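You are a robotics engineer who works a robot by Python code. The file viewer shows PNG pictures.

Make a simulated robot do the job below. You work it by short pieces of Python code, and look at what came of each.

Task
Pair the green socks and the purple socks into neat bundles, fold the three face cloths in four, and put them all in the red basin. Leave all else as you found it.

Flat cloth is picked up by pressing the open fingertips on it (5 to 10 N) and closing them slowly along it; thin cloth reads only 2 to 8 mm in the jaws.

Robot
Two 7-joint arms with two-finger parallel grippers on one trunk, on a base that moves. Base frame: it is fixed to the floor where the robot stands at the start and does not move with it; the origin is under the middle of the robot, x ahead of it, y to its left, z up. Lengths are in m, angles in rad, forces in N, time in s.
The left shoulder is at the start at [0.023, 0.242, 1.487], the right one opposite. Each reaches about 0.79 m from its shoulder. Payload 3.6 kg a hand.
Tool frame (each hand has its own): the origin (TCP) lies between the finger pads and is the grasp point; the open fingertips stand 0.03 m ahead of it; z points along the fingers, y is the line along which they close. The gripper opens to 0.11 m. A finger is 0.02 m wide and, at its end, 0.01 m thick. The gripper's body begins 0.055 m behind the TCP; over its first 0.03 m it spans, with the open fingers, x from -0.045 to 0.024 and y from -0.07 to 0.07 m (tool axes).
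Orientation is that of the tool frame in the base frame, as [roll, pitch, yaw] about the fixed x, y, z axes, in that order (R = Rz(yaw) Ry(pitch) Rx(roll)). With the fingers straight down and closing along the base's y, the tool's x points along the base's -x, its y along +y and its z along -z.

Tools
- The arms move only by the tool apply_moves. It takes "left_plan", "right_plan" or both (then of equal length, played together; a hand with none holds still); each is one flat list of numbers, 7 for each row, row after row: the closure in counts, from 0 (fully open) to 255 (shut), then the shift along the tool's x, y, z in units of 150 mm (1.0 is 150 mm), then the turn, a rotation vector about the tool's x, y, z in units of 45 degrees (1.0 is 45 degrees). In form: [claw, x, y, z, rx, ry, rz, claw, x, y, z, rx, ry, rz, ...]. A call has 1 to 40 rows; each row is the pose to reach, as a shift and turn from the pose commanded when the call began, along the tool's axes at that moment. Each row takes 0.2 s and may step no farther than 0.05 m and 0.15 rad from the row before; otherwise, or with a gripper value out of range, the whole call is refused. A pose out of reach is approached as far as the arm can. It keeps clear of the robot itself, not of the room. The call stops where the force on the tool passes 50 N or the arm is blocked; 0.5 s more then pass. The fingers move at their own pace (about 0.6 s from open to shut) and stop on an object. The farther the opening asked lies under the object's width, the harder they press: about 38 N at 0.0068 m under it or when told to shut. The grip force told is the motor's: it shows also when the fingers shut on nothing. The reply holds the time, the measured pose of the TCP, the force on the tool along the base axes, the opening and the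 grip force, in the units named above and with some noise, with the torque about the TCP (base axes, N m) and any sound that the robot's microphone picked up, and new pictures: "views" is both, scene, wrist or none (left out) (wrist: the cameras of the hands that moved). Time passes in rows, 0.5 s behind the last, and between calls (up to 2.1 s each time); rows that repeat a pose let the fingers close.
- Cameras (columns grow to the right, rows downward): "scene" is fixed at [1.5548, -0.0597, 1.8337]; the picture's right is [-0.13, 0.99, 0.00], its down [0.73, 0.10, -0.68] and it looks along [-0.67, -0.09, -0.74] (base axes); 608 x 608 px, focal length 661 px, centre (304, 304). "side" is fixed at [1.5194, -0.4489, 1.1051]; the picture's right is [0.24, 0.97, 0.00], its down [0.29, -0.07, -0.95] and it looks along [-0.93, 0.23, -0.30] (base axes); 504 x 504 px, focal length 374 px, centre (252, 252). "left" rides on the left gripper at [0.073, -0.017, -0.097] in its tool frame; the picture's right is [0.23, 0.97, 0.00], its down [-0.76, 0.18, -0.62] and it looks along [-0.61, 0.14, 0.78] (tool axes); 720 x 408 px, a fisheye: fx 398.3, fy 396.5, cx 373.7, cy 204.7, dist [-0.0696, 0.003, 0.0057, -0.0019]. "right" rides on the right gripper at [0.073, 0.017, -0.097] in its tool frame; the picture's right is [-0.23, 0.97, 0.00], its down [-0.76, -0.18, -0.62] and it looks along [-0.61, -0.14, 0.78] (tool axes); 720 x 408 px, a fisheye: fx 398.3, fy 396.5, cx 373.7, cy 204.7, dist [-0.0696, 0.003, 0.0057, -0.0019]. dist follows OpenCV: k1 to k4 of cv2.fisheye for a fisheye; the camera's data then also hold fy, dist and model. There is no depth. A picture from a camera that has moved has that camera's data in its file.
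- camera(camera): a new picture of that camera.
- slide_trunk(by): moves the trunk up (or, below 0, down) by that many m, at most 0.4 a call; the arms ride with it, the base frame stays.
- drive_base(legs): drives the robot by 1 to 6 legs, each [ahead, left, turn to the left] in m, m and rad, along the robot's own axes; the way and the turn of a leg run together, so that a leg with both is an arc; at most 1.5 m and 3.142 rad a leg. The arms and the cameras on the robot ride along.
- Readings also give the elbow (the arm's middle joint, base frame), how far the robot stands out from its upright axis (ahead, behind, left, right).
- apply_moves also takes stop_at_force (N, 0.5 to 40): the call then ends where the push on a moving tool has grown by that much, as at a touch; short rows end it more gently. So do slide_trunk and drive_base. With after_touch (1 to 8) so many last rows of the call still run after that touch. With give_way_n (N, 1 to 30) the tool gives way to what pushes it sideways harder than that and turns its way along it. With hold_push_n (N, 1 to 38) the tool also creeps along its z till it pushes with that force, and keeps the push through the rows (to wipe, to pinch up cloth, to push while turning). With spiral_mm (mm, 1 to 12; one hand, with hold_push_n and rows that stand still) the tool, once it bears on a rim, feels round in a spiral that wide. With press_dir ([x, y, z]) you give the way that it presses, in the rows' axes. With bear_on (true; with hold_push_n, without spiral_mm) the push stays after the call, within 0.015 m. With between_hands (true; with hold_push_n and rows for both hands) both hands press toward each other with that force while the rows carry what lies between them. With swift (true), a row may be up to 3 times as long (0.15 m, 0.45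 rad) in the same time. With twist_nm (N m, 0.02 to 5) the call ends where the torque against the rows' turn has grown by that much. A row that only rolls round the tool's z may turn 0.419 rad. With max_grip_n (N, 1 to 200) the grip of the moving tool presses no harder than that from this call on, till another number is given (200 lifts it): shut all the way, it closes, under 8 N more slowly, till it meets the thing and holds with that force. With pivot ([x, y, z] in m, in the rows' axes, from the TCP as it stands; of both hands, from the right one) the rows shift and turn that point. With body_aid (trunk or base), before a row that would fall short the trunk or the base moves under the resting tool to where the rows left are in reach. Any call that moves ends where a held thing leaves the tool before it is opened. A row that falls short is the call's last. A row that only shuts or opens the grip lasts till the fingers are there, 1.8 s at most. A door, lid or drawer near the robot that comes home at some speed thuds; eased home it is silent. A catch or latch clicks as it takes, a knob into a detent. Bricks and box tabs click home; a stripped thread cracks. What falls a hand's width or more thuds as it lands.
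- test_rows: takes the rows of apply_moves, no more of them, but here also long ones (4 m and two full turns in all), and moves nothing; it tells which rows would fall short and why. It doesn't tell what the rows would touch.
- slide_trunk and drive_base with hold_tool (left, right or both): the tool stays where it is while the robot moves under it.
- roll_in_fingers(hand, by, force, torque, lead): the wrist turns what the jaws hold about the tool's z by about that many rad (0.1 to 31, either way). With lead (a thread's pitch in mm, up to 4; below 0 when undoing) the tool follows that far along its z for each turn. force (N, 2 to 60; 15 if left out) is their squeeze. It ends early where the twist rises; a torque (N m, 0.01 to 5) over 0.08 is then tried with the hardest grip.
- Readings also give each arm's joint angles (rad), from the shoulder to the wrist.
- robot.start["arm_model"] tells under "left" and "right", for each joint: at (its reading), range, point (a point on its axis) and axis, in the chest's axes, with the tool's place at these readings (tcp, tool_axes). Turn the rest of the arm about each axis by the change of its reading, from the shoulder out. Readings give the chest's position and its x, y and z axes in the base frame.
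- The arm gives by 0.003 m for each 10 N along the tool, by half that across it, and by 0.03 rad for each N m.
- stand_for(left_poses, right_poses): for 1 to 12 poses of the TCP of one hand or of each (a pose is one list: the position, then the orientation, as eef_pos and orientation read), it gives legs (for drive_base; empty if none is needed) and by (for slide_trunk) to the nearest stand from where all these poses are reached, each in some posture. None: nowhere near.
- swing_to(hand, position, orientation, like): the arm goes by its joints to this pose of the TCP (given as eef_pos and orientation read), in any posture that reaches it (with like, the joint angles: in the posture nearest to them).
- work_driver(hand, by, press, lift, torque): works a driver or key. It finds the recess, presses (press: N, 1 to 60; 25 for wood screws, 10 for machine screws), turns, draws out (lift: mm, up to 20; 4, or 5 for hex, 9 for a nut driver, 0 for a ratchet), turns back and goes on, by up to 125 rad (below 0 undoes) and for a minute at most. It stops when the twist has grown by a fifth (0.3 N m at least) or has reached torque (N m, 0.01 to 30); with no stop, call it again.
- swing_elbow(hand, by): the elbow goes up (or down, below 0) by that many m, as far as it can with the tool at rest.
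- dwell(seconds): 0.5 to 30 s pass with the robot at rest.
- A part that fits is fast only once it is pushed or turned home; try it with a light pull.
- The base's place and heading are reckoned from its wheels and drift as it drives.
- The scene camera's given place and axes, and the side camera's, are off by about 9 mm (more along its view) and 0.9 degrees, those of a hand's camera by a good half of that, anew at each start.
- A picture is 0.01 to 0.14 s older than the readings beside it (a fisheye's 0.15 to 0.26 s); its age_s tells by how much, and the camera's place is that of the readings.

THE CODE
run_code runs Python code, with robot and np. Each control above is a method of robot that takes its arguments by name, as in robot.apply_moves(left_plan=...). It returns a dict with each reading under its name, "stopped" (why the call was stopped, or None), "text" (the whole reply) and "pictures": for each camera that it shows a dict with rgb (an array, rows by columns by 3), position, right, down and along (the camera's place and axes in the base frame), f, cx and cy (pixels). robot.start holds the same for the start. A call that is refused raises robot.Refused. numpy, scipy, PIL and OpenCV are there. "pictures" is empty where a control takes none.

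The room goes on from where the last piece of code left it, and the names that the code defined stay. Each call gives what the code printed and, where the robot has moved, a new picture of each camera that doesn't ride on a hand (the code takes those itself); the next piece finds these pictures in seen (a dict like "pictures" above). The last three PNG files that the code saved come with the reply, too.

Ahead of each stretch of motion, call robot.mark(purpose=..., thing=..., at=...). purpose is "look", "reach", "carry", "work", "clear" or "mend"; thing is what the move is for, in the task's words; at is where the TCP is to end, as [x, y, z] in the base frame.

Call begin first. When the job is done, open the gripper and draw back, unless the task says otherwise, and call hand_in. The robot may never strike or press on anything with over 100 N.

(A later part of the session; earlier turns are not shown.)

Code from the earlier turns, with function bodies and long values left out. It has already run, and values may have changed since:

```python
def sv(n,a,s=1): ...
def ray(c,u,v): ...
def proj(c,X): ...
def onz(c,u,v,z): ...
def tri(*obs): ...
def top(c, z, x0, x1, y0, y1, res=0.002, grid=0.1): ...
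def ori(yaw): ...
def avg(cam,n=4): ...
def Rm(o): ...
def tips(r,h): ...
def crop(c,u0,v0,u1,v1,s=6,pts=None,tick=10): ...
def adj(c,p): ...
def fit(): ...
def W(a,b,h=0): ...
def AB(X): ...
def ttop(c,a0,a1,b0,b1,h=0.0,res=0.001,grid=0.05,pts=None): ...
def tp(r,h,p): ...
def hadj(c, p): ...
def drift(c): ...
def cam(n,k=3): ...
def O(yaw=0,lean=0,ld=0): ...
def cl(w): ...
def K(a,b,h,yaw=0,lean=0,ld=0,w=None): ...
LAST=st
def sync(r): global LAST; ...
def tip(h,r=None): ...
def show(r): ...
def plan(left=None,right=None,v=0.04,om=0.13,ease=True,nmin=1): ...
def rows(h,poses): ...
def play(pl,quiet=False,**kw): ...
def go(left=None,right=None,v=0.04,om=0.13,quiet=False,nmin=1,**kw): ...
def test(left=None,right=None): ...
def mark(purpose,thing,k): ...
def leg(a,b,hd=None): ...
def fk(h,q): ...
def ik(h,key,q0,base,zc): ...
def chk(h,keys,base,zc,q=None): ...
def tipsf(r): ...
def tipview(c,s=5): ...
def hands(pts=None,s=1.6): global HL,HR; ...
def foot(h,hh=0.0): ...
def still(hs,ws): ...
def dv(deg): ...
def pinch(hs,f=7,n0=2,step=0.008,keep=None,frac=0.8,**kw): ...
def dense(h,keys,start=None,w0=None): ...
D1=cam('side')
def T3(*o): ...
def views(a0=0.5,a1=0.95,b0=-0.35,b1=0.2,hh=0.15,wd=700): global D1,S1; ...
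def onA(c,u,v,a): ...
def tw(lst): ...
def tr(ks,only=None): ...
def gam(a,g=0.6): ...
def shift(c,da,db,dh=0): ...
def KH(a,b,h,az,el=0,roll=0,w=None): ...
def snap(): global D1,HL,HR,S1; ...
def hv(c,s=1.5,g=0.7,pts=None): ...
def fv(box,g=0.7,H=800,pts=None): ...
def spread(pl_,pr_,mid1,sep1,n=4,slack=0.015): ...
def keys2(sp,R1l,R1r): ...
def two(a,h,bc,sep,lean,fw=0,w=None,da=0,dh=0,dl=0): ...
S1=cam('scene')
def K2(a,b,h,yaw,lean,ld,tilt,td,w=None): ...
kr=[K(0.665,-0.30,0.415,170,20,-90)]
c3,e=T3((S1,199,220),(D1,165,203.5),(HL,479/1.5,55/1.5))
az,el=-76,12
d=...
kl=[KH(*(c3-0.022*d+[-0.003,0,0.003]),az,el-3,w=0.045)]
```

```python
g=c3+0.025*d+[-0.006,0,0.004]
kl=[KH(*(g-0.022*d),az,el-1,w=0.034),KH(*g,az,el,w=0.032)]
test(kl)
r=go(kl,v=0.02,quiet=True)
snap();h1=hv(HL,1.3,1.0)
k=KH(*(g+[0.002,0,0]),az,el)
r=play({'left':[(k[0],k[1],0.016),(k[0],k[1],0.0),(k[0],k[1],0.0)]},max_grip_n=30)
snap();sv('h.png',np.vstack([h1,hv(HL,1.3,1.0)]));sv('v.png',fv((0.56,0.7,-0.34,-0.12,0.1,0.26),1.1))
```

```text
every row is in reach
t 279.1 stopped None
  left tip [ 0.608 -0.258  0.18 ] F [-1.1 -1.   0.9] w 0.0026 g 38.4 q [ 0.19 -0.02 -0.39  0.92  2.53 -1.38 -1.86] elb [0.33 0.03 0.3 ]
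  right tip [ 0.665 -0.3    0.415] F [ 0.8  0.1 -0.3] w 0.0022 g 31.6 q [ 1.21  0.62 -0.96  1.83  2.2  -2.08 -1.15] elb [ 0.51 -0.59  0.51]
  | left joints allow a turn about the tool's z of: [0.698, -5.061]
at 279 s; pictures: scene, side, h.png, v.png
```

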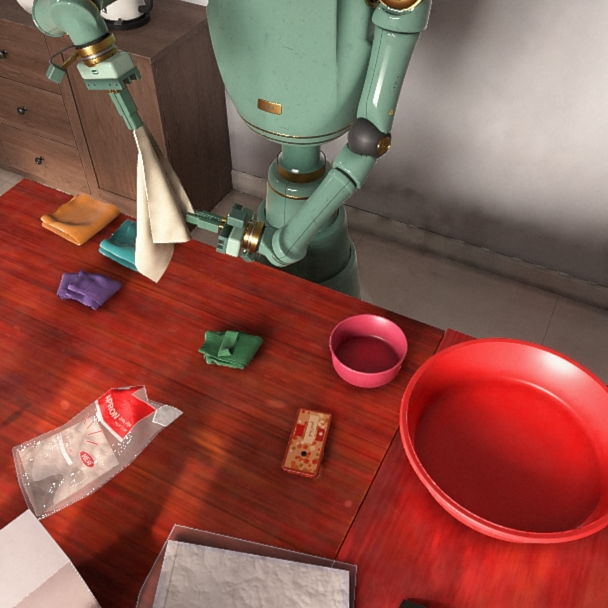

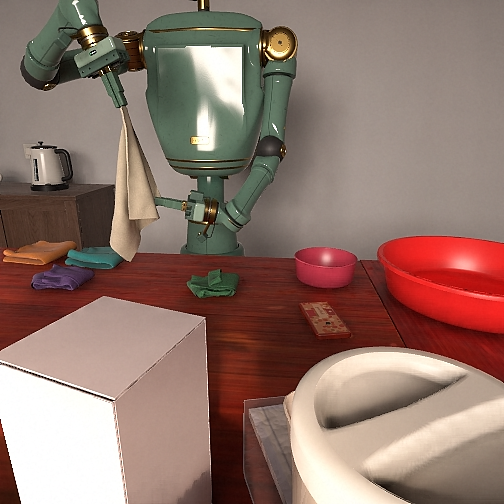

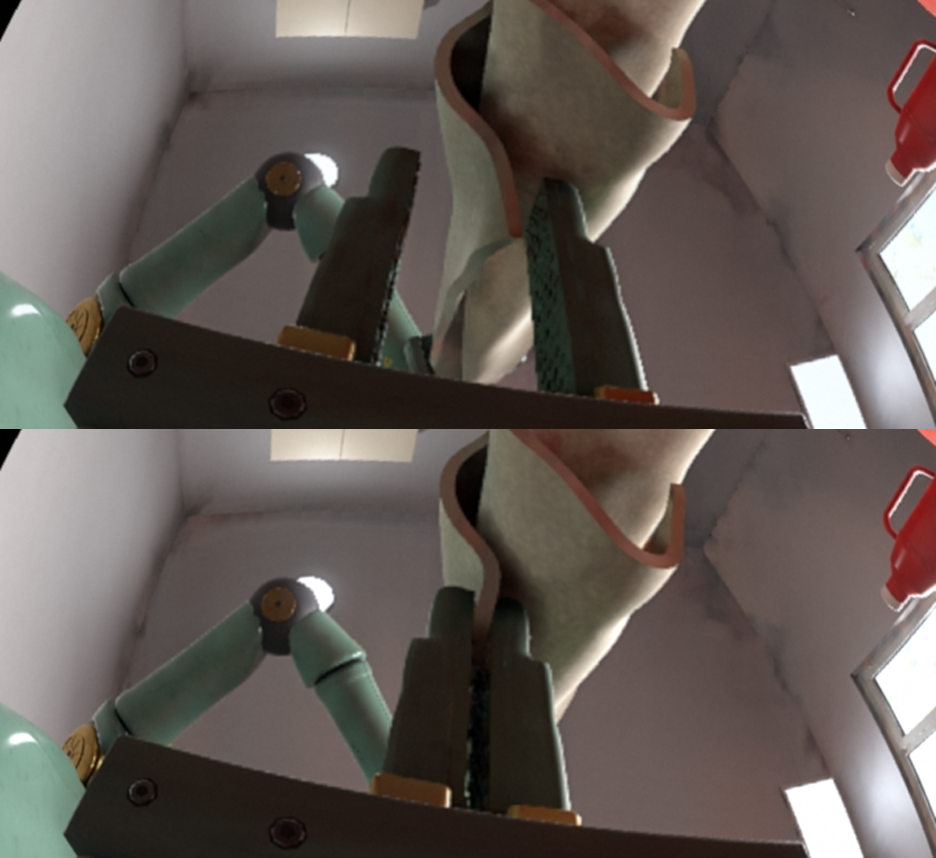

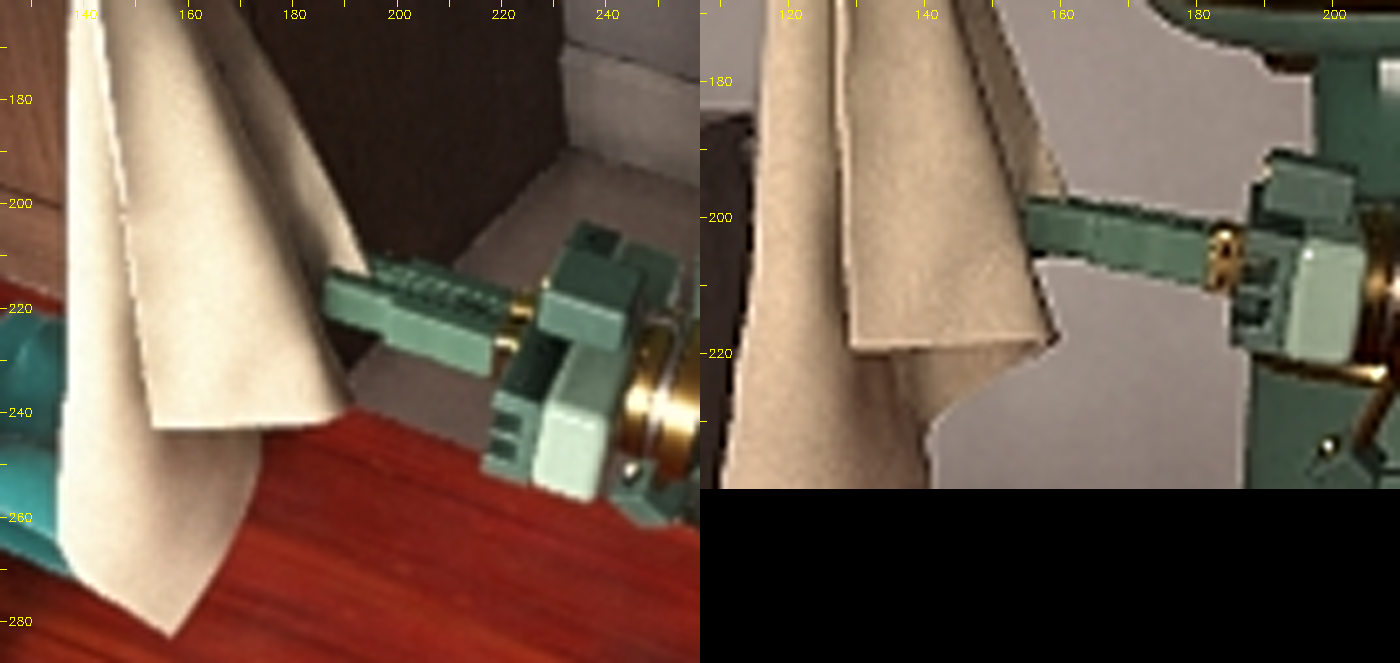

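```python
bc=-0.185
kl,kr=keys2(spread(tip('left'),tip('right'),(0.542,bc,0.31),0.24),O(-90,34,90),O(90,40,-90))
test(kl,kr)
mark('work','beige face cloth',kl[-1])
r=go(kl,kr,v=0.025,om=0.11)
```

```text
every row is in reach
t 282.7 stopped None
  left tip [ 0.542 -0.064  0.311] F [-0.7 -0.3  0. ] w 0.0026 g 37.4 q [ 0.58  0.94 -0.79  2.27  1.81 -1.53 -0.09] elb [0.38 0.29 0.44]
  right tip [ 0.542 -0.305  0.309] F [1.6 0.1 0.2] w 0.0022 g 32.3 q [ 0.62  1.01 -0.9   2.26  1.79 -1.28 -0.24] elb [ 0.38 -0.68  0.46]
  | left joints allow a turn about the tool's z of: [2.967, -3.142]
  | right joints allow a turn about the tool's z of: [3.316, -2.793]
at 283 s; pictures: scene, side
```

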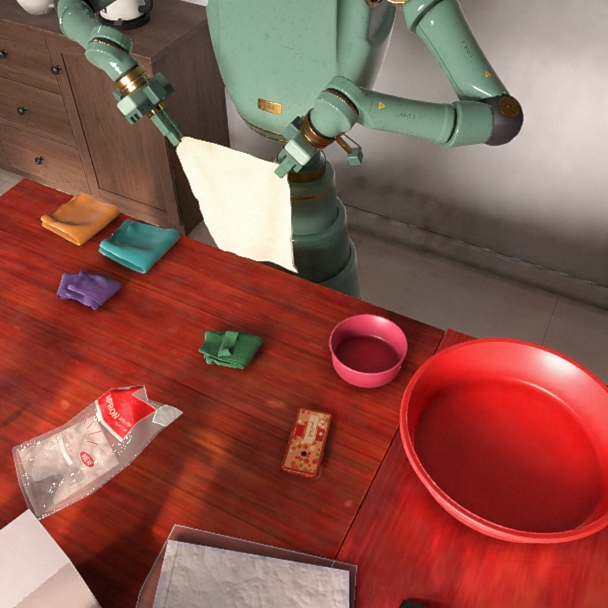

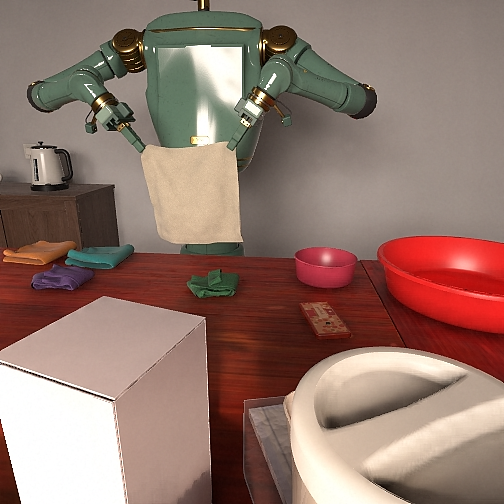

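```python
snap();sv('v.png',fv((0.5,0.6,-0.36,0.0,0.0,0.38),1.0))
```

```text
at 286 s; pictures: v.png
```

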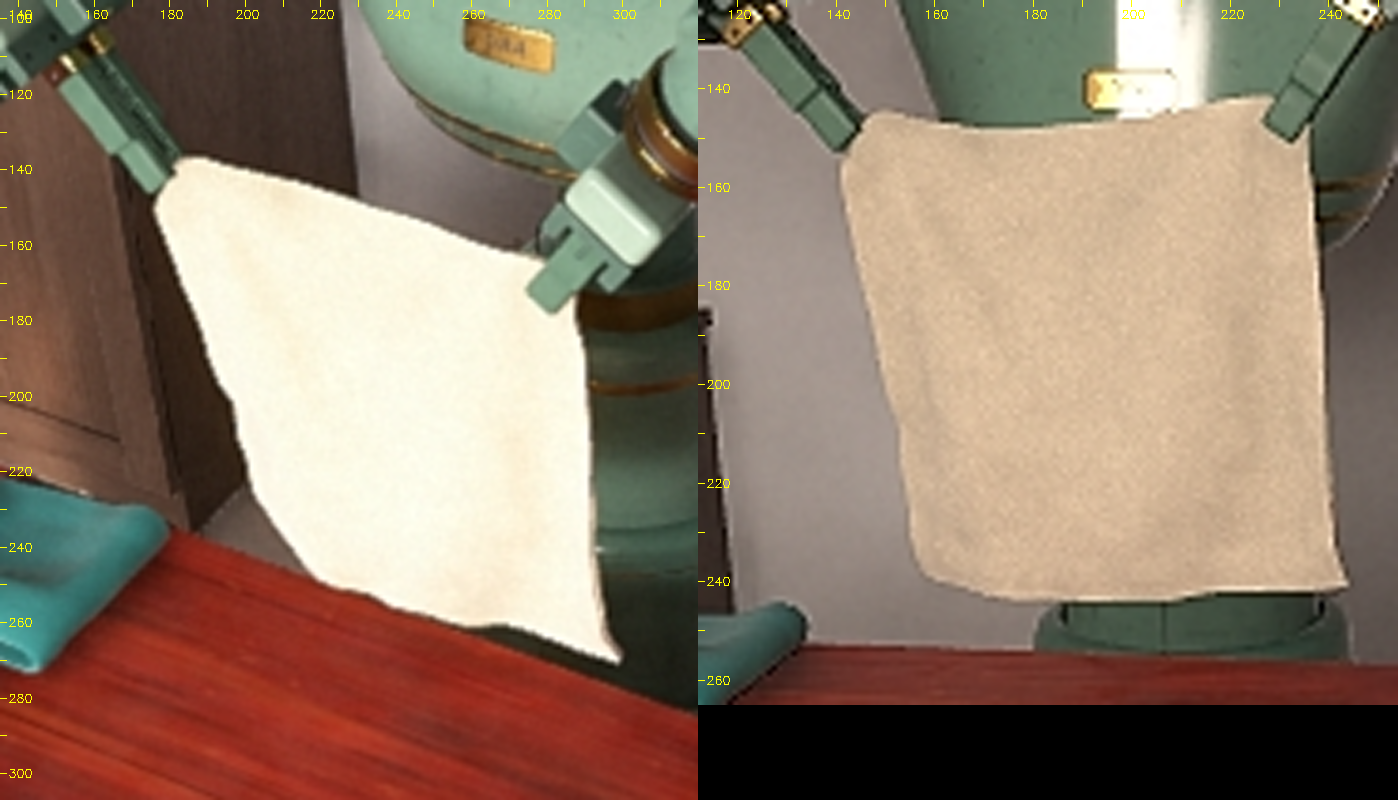

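```python
print(T3((S1,299.5,271),(D1,244,240.5)),T3((S1,220,250),(D1,172,243)))
kw=dict(dh=-0.004,dl=-3)
ks=[two(0.536,0.29,bc,0.243,37,**kw),two(0.536,0.26,bc,0.243,37,**kw),two(0.564,0.243,bc,0.243,37,**kw),two(0.63,0.19,bc,0.243,36,**kw),two(0.715,0.122,bc,0.243,35,**kw)]
mark('carry','beige face cloth',ks[-1][0])
r=go(*tw(ks),v=0.025)
snap();sv('v.png',fv((0.5,0.75,-0.36,0.0,0.0,0.15),1.0));sv('h.png',np.vstack([hv(HL,1.2,1),hv(HR,1.2,1)]))
S1=cam('scene');sv('t.png',ttop(S1,0.48,0.8,-0.4,0.04,0.002,0.0005,0.02))
```

```text
(array([ 0.545, -0.025,  0.057]), array([0., 0.])) (array([ 0.553, -0.234,  0.044]), array([0.004, 0.004]))
t 288.9 stopped None
  left tip [ 0.716 -0.063  0.118] F [-0.5 -0.2  0. ] w 0.0026 g 38.6 q [ 0.7   0.39 -0.82  1.08  1.66 -1.4  -0.89] elb [0.45 0.15 0.38]
  right tip [ 0.714 -0.306  0.125] F [1.4 0.1 0.2] w 0.0022 g 32.0 q [ 0.74  0.43 -0.93  1.04  1.85 -1.31 -1.  ] elb [ 0.46 -0.54  0.39]
  | left joints allow a turn about the tool's z of: [2.094, -3.84]
  | right joints allow a turn about the tool's z of: [4.538, -1.92]
at 289 s; pictures: scene, side, v.png, h.png, t.png
```

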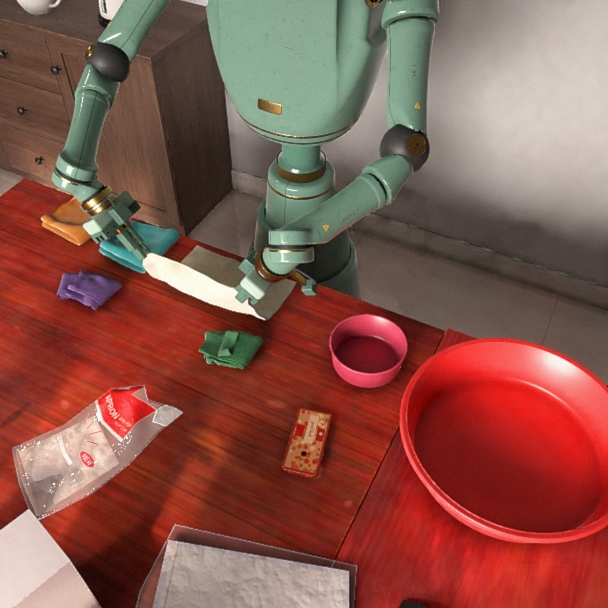

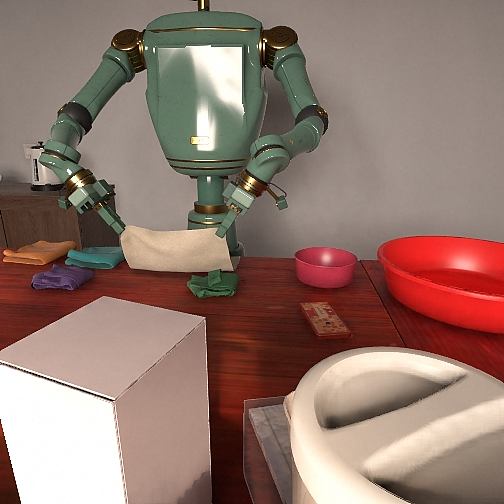

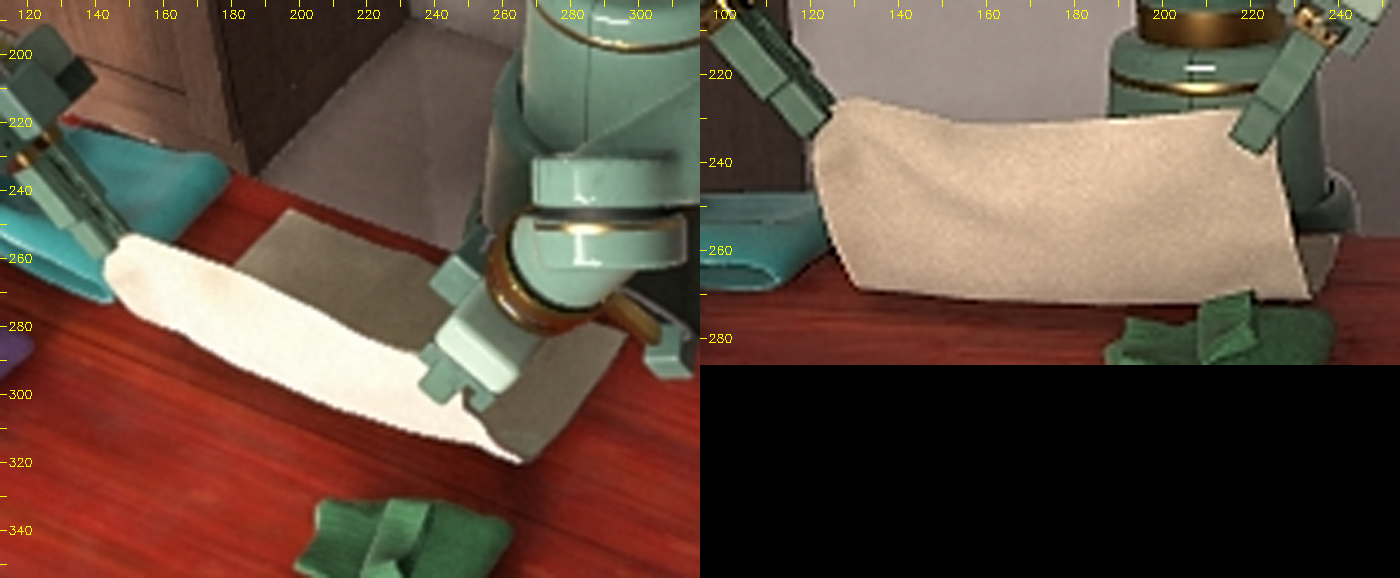

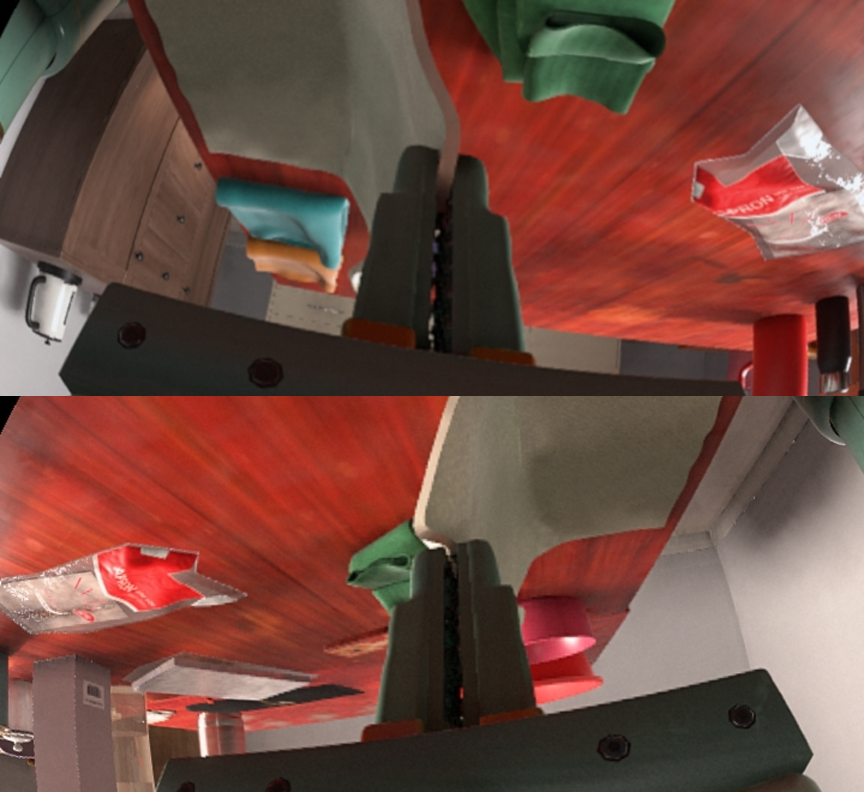

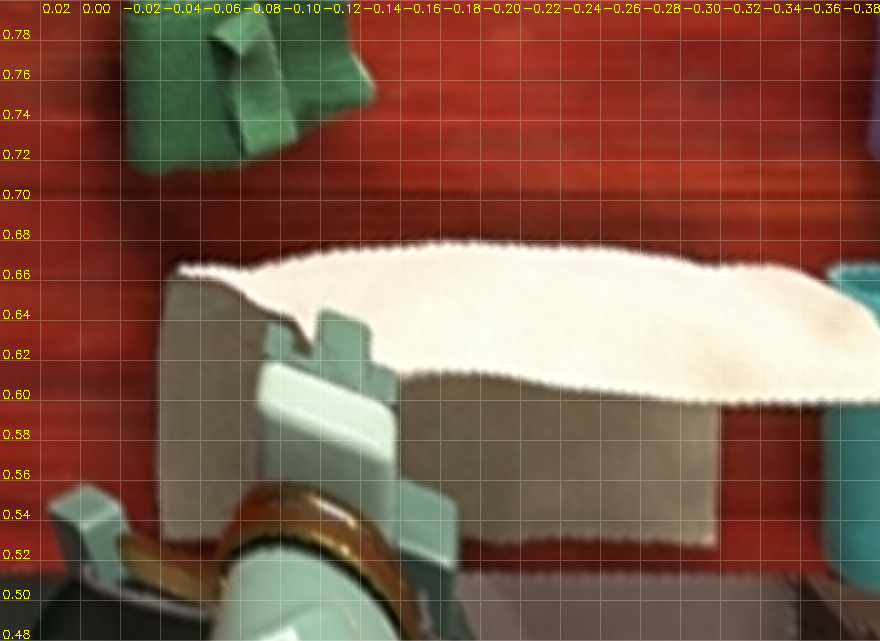

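```python
ks=[two(0.684,0.108,-0.183,0.244,34,-5,da=0.001,dh=-0.003,dl=-3),two(0.632,0.08,-0.181,0.245,32,-14,da=0.002,dh=-0.002,dl=-3),two(0.585,0.047,-0.179,0.246,30,-24,da=0.003,dh=-0.001,dl=-3),two(0.550,0.02,-0.179,0.246,28,-30,da=0.003,dl=-3)]
mark('work','beige face cloth',ks[-1][0])
r=go(*tw(ks),v=0.025)
snap();sv('h.png',np.vstack([hv(HL,1.2,0.9),hv(HR,1.2,0.9)]))
S1=cam('scene');sv('t.png',ttop(S1,0.48,0.8,-0.4,0.04,0.006,0.0005,0.02))
```

```text
t 291.7 stopped None
  left tip [ 0.552 -0.055  0.02 ] F [-0.3 -0.5 -0.6] w 0.0026 g 37.5 q [-0.06  0.54 -0.72  1.63  0.58 -0.61 -0.89] elb [0.25 0.2  0.33]
  right tip [ 0.547 -0.302  0.02 ] F [0.9 0.  0.3] w 0.0022 g 31.4 q [-0.    0.57 -0.83  1.59  0.66 -0.48 -0.96] elb [ 0.26 -0.58  0.33]
  | left joints allow a turn about the tool's z of: [4.363, -2.269]
  | right joints allow a turn about the tool's z of: [2.793, -4.538]
at 292 s; pictures: scene, side, h.png, t.png
```

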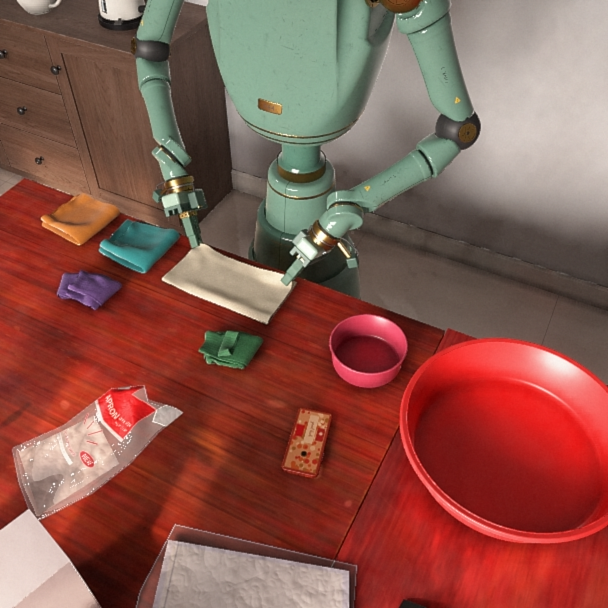

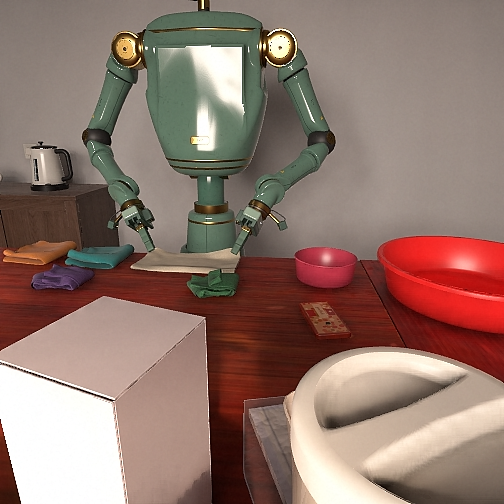

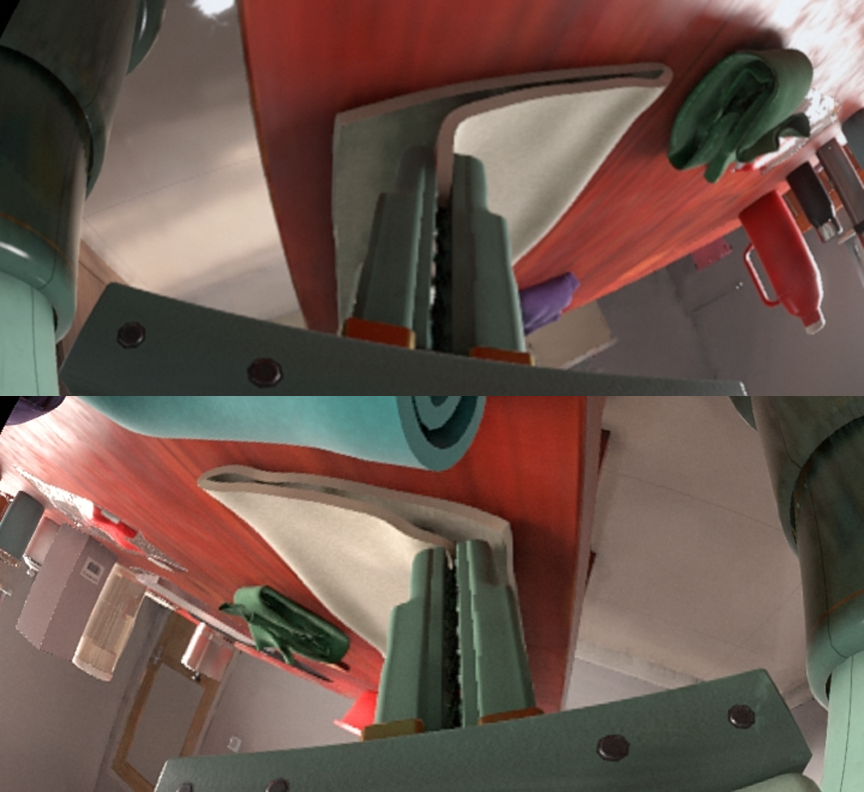

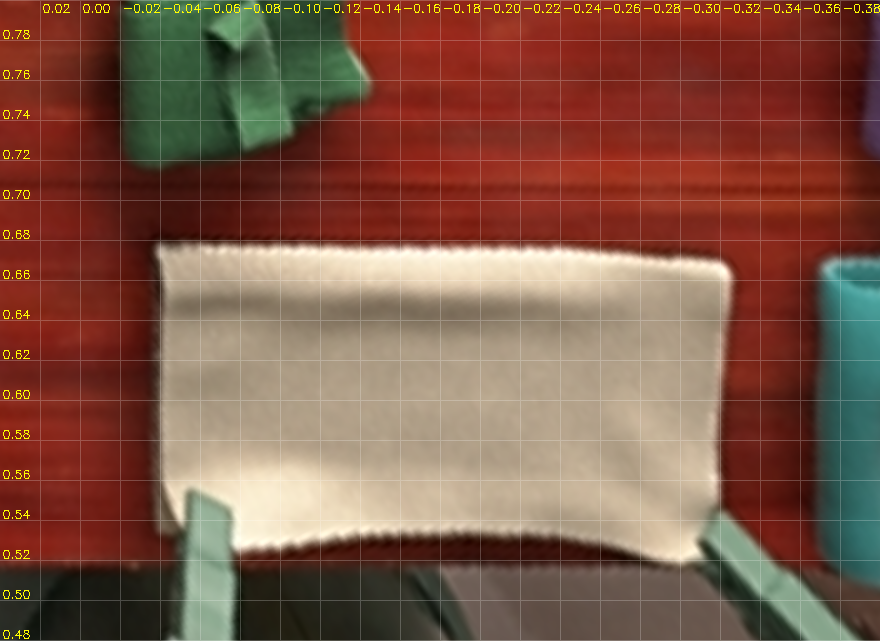

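```python
ks=[two(0.547,0.02,-0.179,0.248,28,-30,da=0.002,dl=-3,w=0.02),two(0.534,0.036,-0.179,0.265,28,-30,da=0.002,dl=-3,w=0.022),two(0.53,0.085,-0.179,0.288,24,-20,w=0.035)]
mark('clear','beige face cloth',ks[-1][0])
r=go(*tw(ks),v=0.025,quiet=True)
kr=[K(0.57,-0.43,0.2,70,20,-100),K(0.63,-0.53,0.27,40,15,-90,w=0.045)]
kl=[K(0.56,-0.12,0.15,-50,10,90),K(0.597,-0.26,0.17,-10,4,-90),K(0.599,-0.302,0.168,0,8,-90,w=0.043)]
test(kl,kr)
mark('reach','beige face cloth',K(0.60,-0.302,0.0))
r=go(kl,kr,quiet=True)
r=robot.slide_trunk(by=-0.12);sync(r);show(r)
S1=cam('scene')
sv('h.png',gam(hands(foot('left',0.003),s=1.5),0.8))
sv('t.png',gam(np.hstack([ttop(c,0.48,0.74,-0.38,0.02,0.006,0.0006,0.02,[AB(p) for p in foot('left')]) for c in(S1,HL)]),0.9))
```

```text
every row is in reach
t 300.7 stopped None
  left tip [ 0.599 -0.303  0.048] F [ 0.2 -0.5  0.2] w 0.0414 g 0.0 q [ 0.92 -0.29 -1.33  1.09  1.41 -2.13  2.01] elb [ 0.5  -0.06  0.28]
  right tip [ 0.63  -0.53   0.151] F [0.8 0.  0.4] w 0.0451 g 0.2 q [ 0.74  1.22 -0.82  1.9   1.97 -1.64  0.34] elb [ 0.37 -0.72  0.39]
at 301 s; pictures: scene, side, h.png, t.png
```

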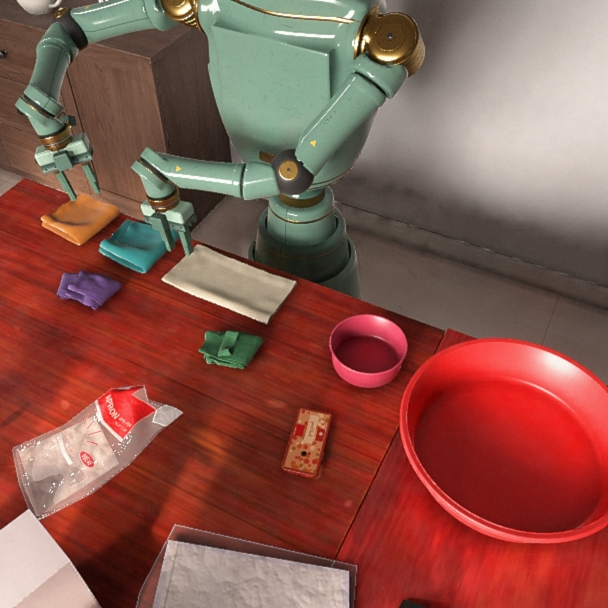

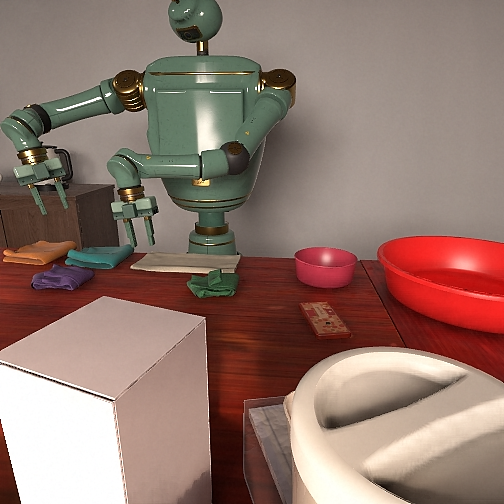

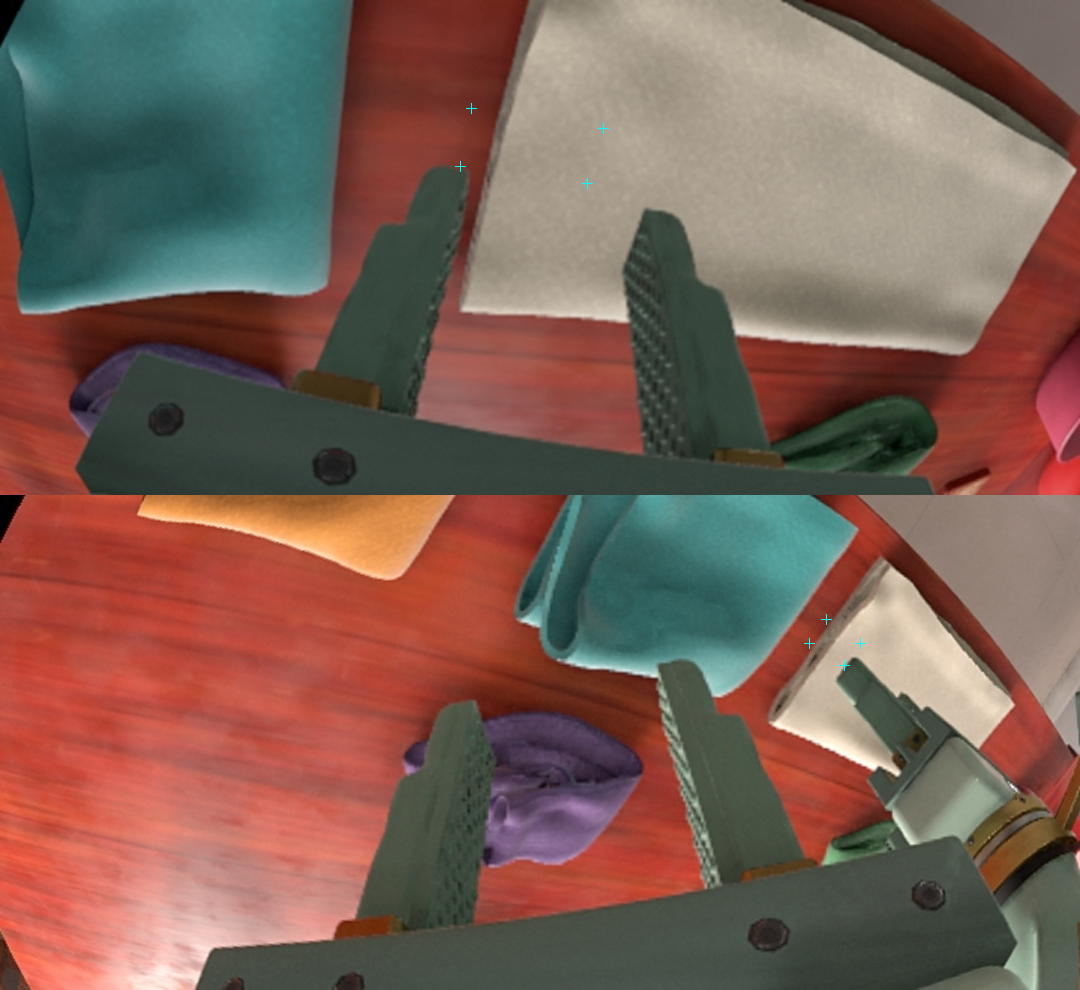

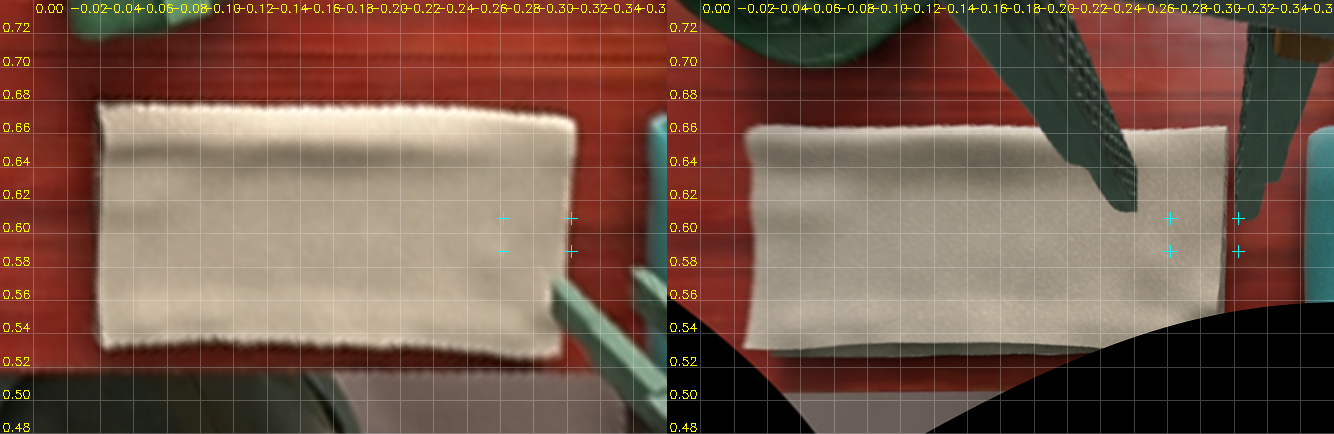

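```python
snap()
print(tip('left'),tip('right'))
sv('s.png',S1['rgb']); sv('hl.png',HL['rgb']); sv('d.png',D1['rgb'])
```

```text
[ 0.5992 -0.3027  0.0483] [ 0.6296 -0.5302  0.1507]
at 301 s; pictures: s.png, hl.png, d.png
```

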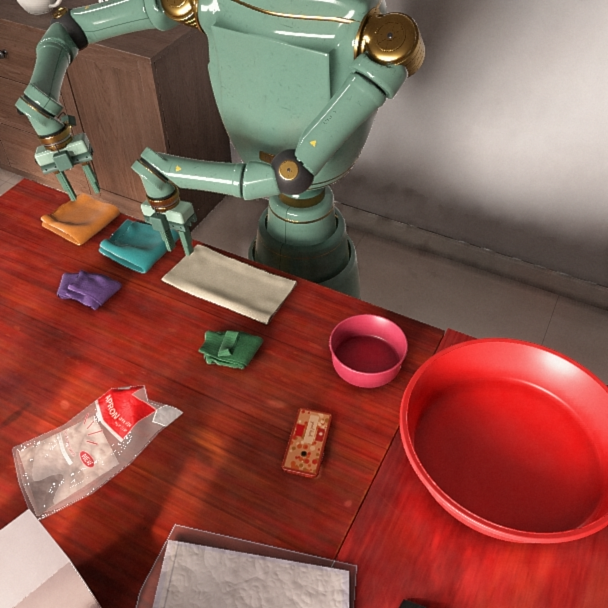

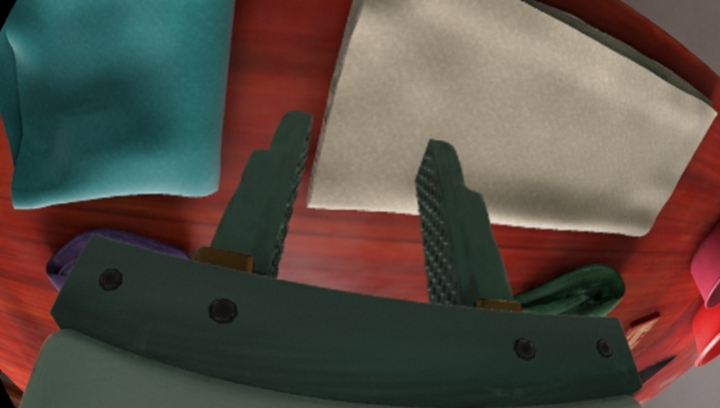

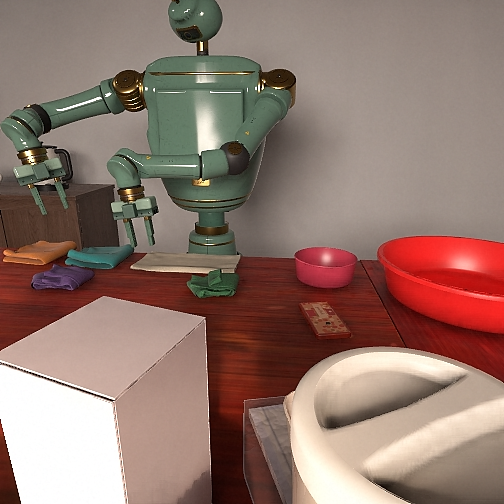

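```python
k=K(0.596,-0.302,0.012,0,8,-90,w=0.043)
mark('reach','beige face cloth',k)
go(left=[k],v=0.025,quiet=True)
r=pinch(['left'],f=8,n0=3,keep={'left':90},frac=0.6,max_grip_n=30)
snap();sv('hl.png',hv(HL));sv('f.png',fv((0.5,0.75,-0.42,0.0,0,0.12)))
```

```text
t 304.7 stopped None
  left tip [ 0.595 -0.289  0.002] F [-0.1 -2.1  6.1] w 0.0111 g 24.5 q [ 0.86 -0.26 -1.37  1.04  1.28 -1.97  1.89] elb [ 0.49 -0.05  0.27]
  right tip [ 0.63 -0.53  0.15] F [0.7 0.1 0.4] w 0.0451 g 0.0 q [ 0.74  1.22 -0.82  1.9   1.97 -1.64  0.34] elb [ 0.37 -0.72  0.39]
  | left joints allow a turn about the tool's z of: [4.887, -1.047]
at 305 s; pictures: scene, side, hl.png, f.png
```

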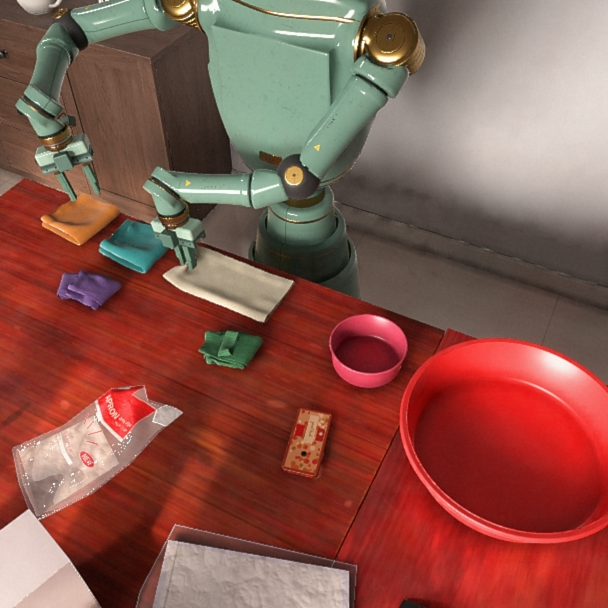

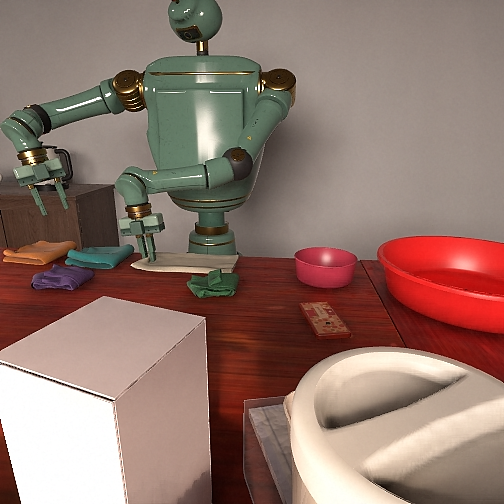

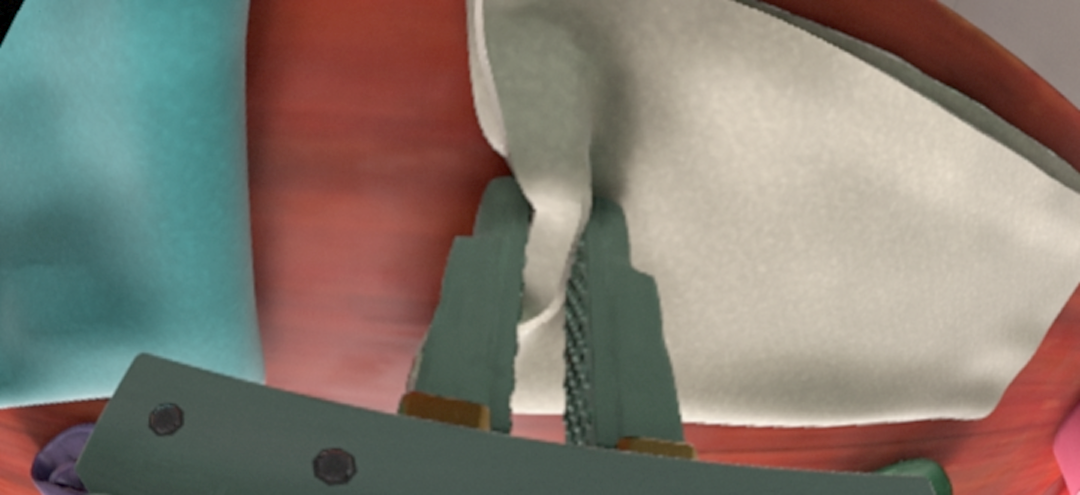

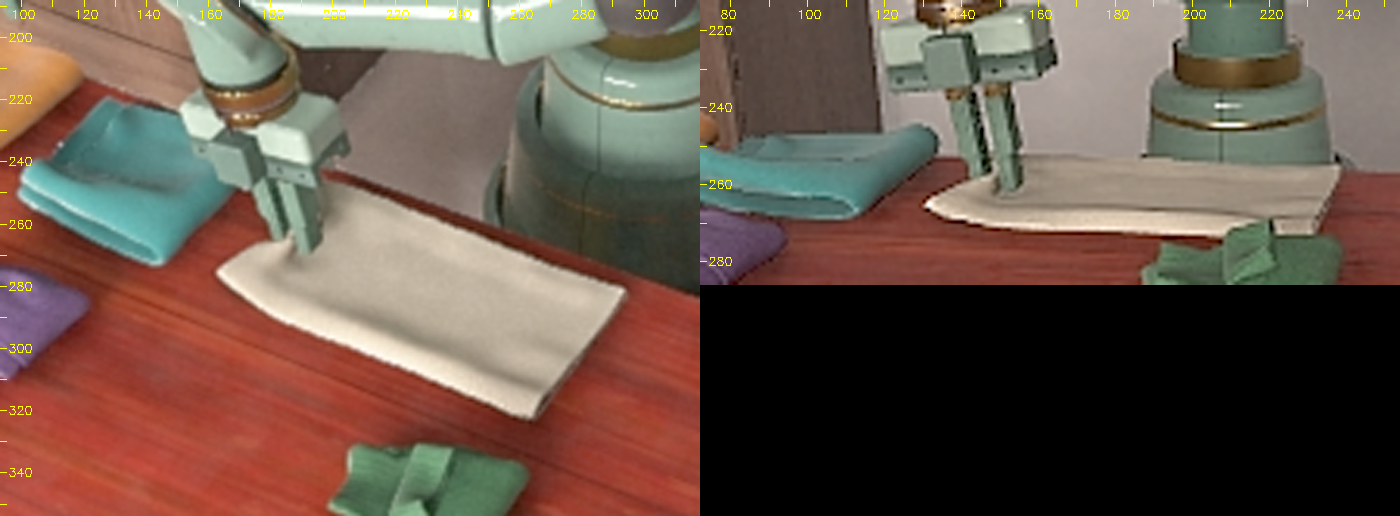

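```python
ks=[K(0.595,-0.275,0.05,0,3,-90),K(0.595,-0.232,0.092,0,6,90),K(0.595,-0.175,0.10,0,16,90)]
mark('work','beige face cloth',ks[-1])
r=go(left=ks,v=0.03)
snap();sv('hl.png',hv(HL));sv('f.png',fv((0.5,0.75,-0.38,0.02,0,0.16)))
sv('t.png',np.hstack([ttop(S1,0.48,0.76,-0.35,0.03,0.004,0.0006),ttop(HL,0.48,0.76,-0.35,0.03,0.004,0.0006)]))
```

```text
t 306.5 stopped None
  left tip [ 0.595 -0.173  0.097] F [-0.1 -0.3  0.2] w 0.0111 g 24.0 q [ 0.75  0.37 -1.06  1.92  1.5  -1.96  1.85] elb [0.47 0.14 0.25]
  right tip [ 0.63 -0.53  0.15] F [0.8 0.1 0.4] w 0.0451 g 0.0 q [ 0.74  1.22 -0.82  1.9   1.97 -1.64  0.34] elb [ 0.37 -0.72  0.39]
  | left joints allow a turn about the tool's z of: [4.887, -1.047]
at 307 s; pictures: scene, side, hl.png, f.png, t.png
```

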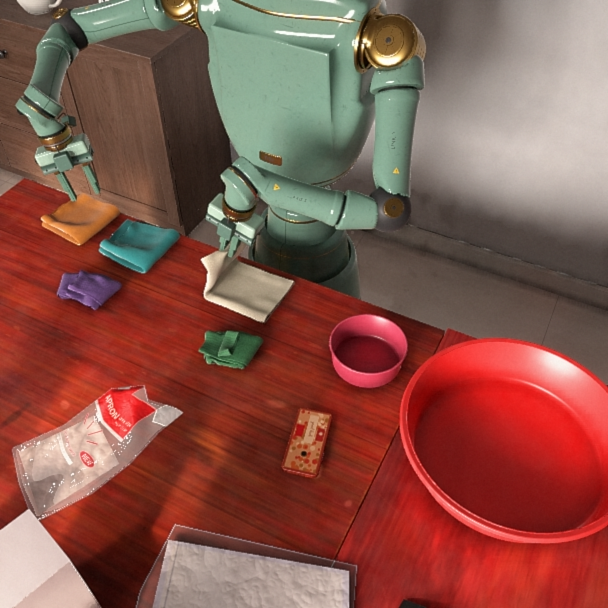

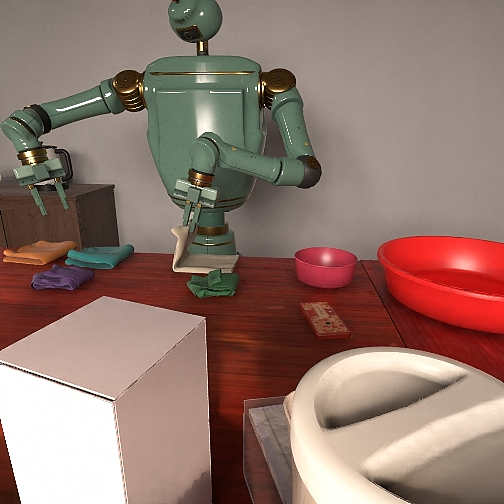

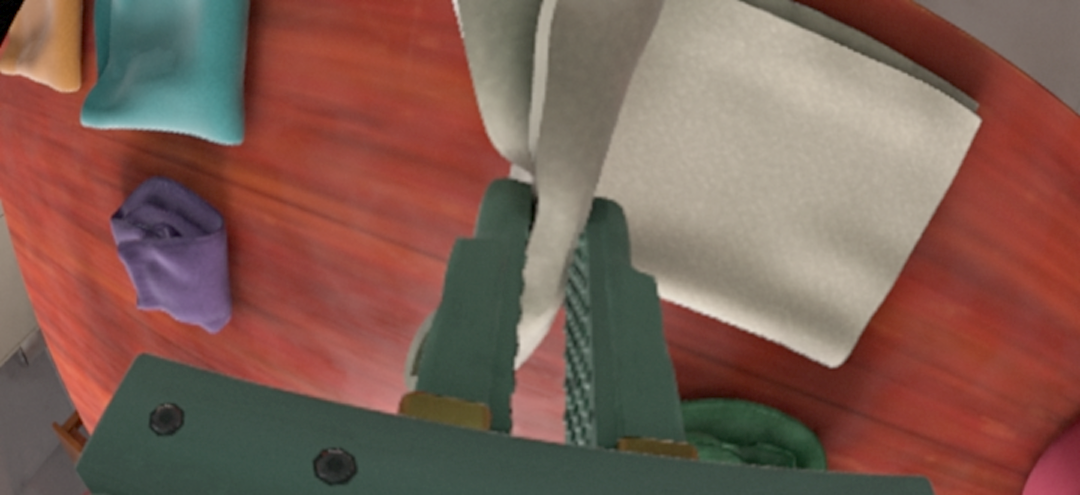

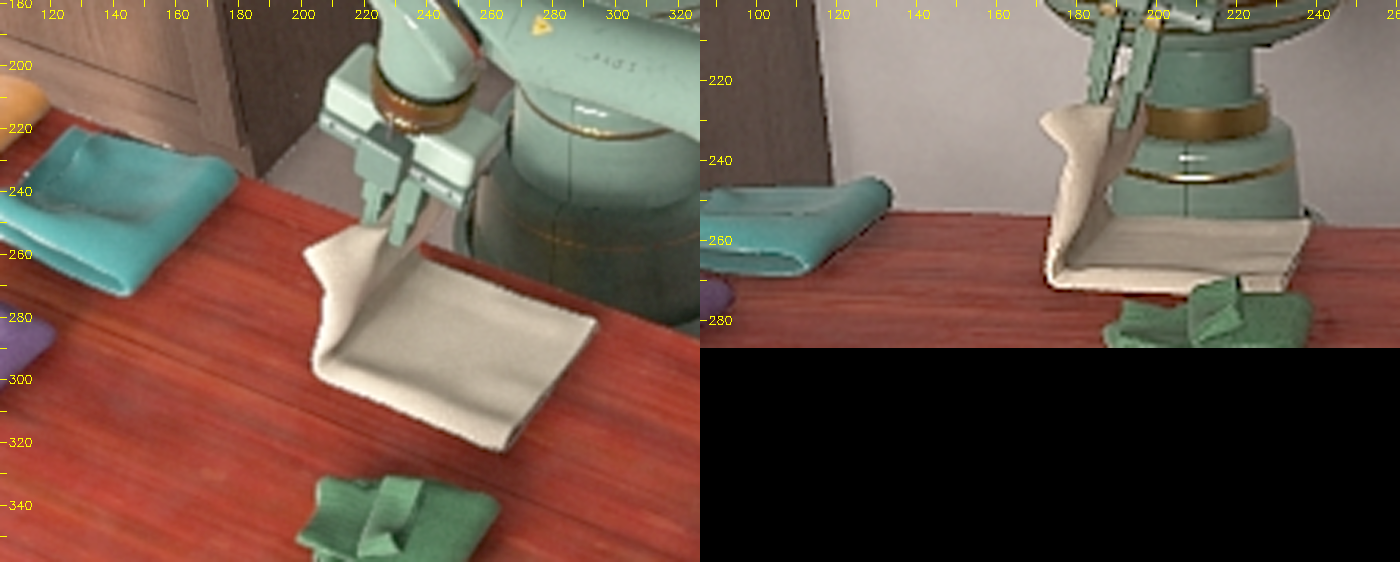

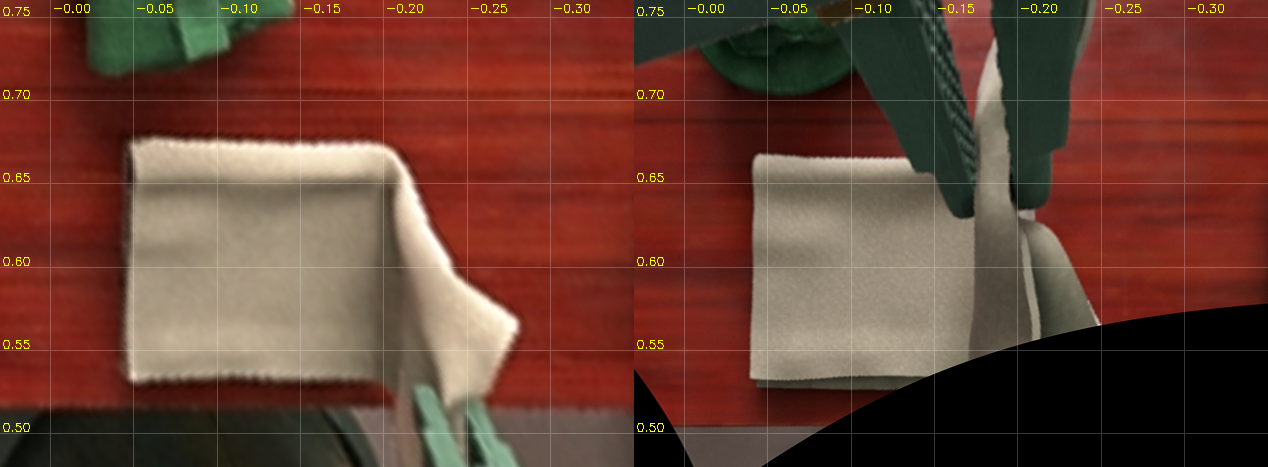

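```python
ks=[K(0.595,-0.127,0.08,0,30,90),K(0.595,-0.093,0.052,0,42,90),K(0.595,-0.069,0.030,0,49,90)]
test(left=ks)
mark('work','beige face cloth',ks[-1])
r=go(left=ks,v=0.025,om=0.11)
snap();sv('hl.png',hv(HL));sv('f.png',fv((0.5,0.75,-0.28,0.08,0,0.16)))
sv('t.png',np.hstack([ttop(S1,0.48,0.76,-0.3,0.05,0.012,0.0006),ttop(HL,0.48,0.76,-0.3,0.05,0.012,0.0006)]))
```

```text
every row is in reach
t 308.6 stopped None
  left tip [ 0.595 -0.069  0.03 ] F [-0.7 -0.4  0.5] w 0.0111 g 24.4 q [ 0.26  0.66 -0.59  1.7   1.8  -1.28  0.64] elb [0.34 0.23 0.23]
  right tip [ 0.63 -0.53  0.15] F [0.8 0.1 0.4] w 0.0451 g 0.1 q [ 0.74  1.22 -0.82  1.89  1.96 -1.64  0.33] elb [ 0.37 -0.72  0.39]
  | left joints allow a turn about the tool's z of: [3.665, -2.443]
at 309 s; pictures: scene, side, hl.png, f.png, t.png
```

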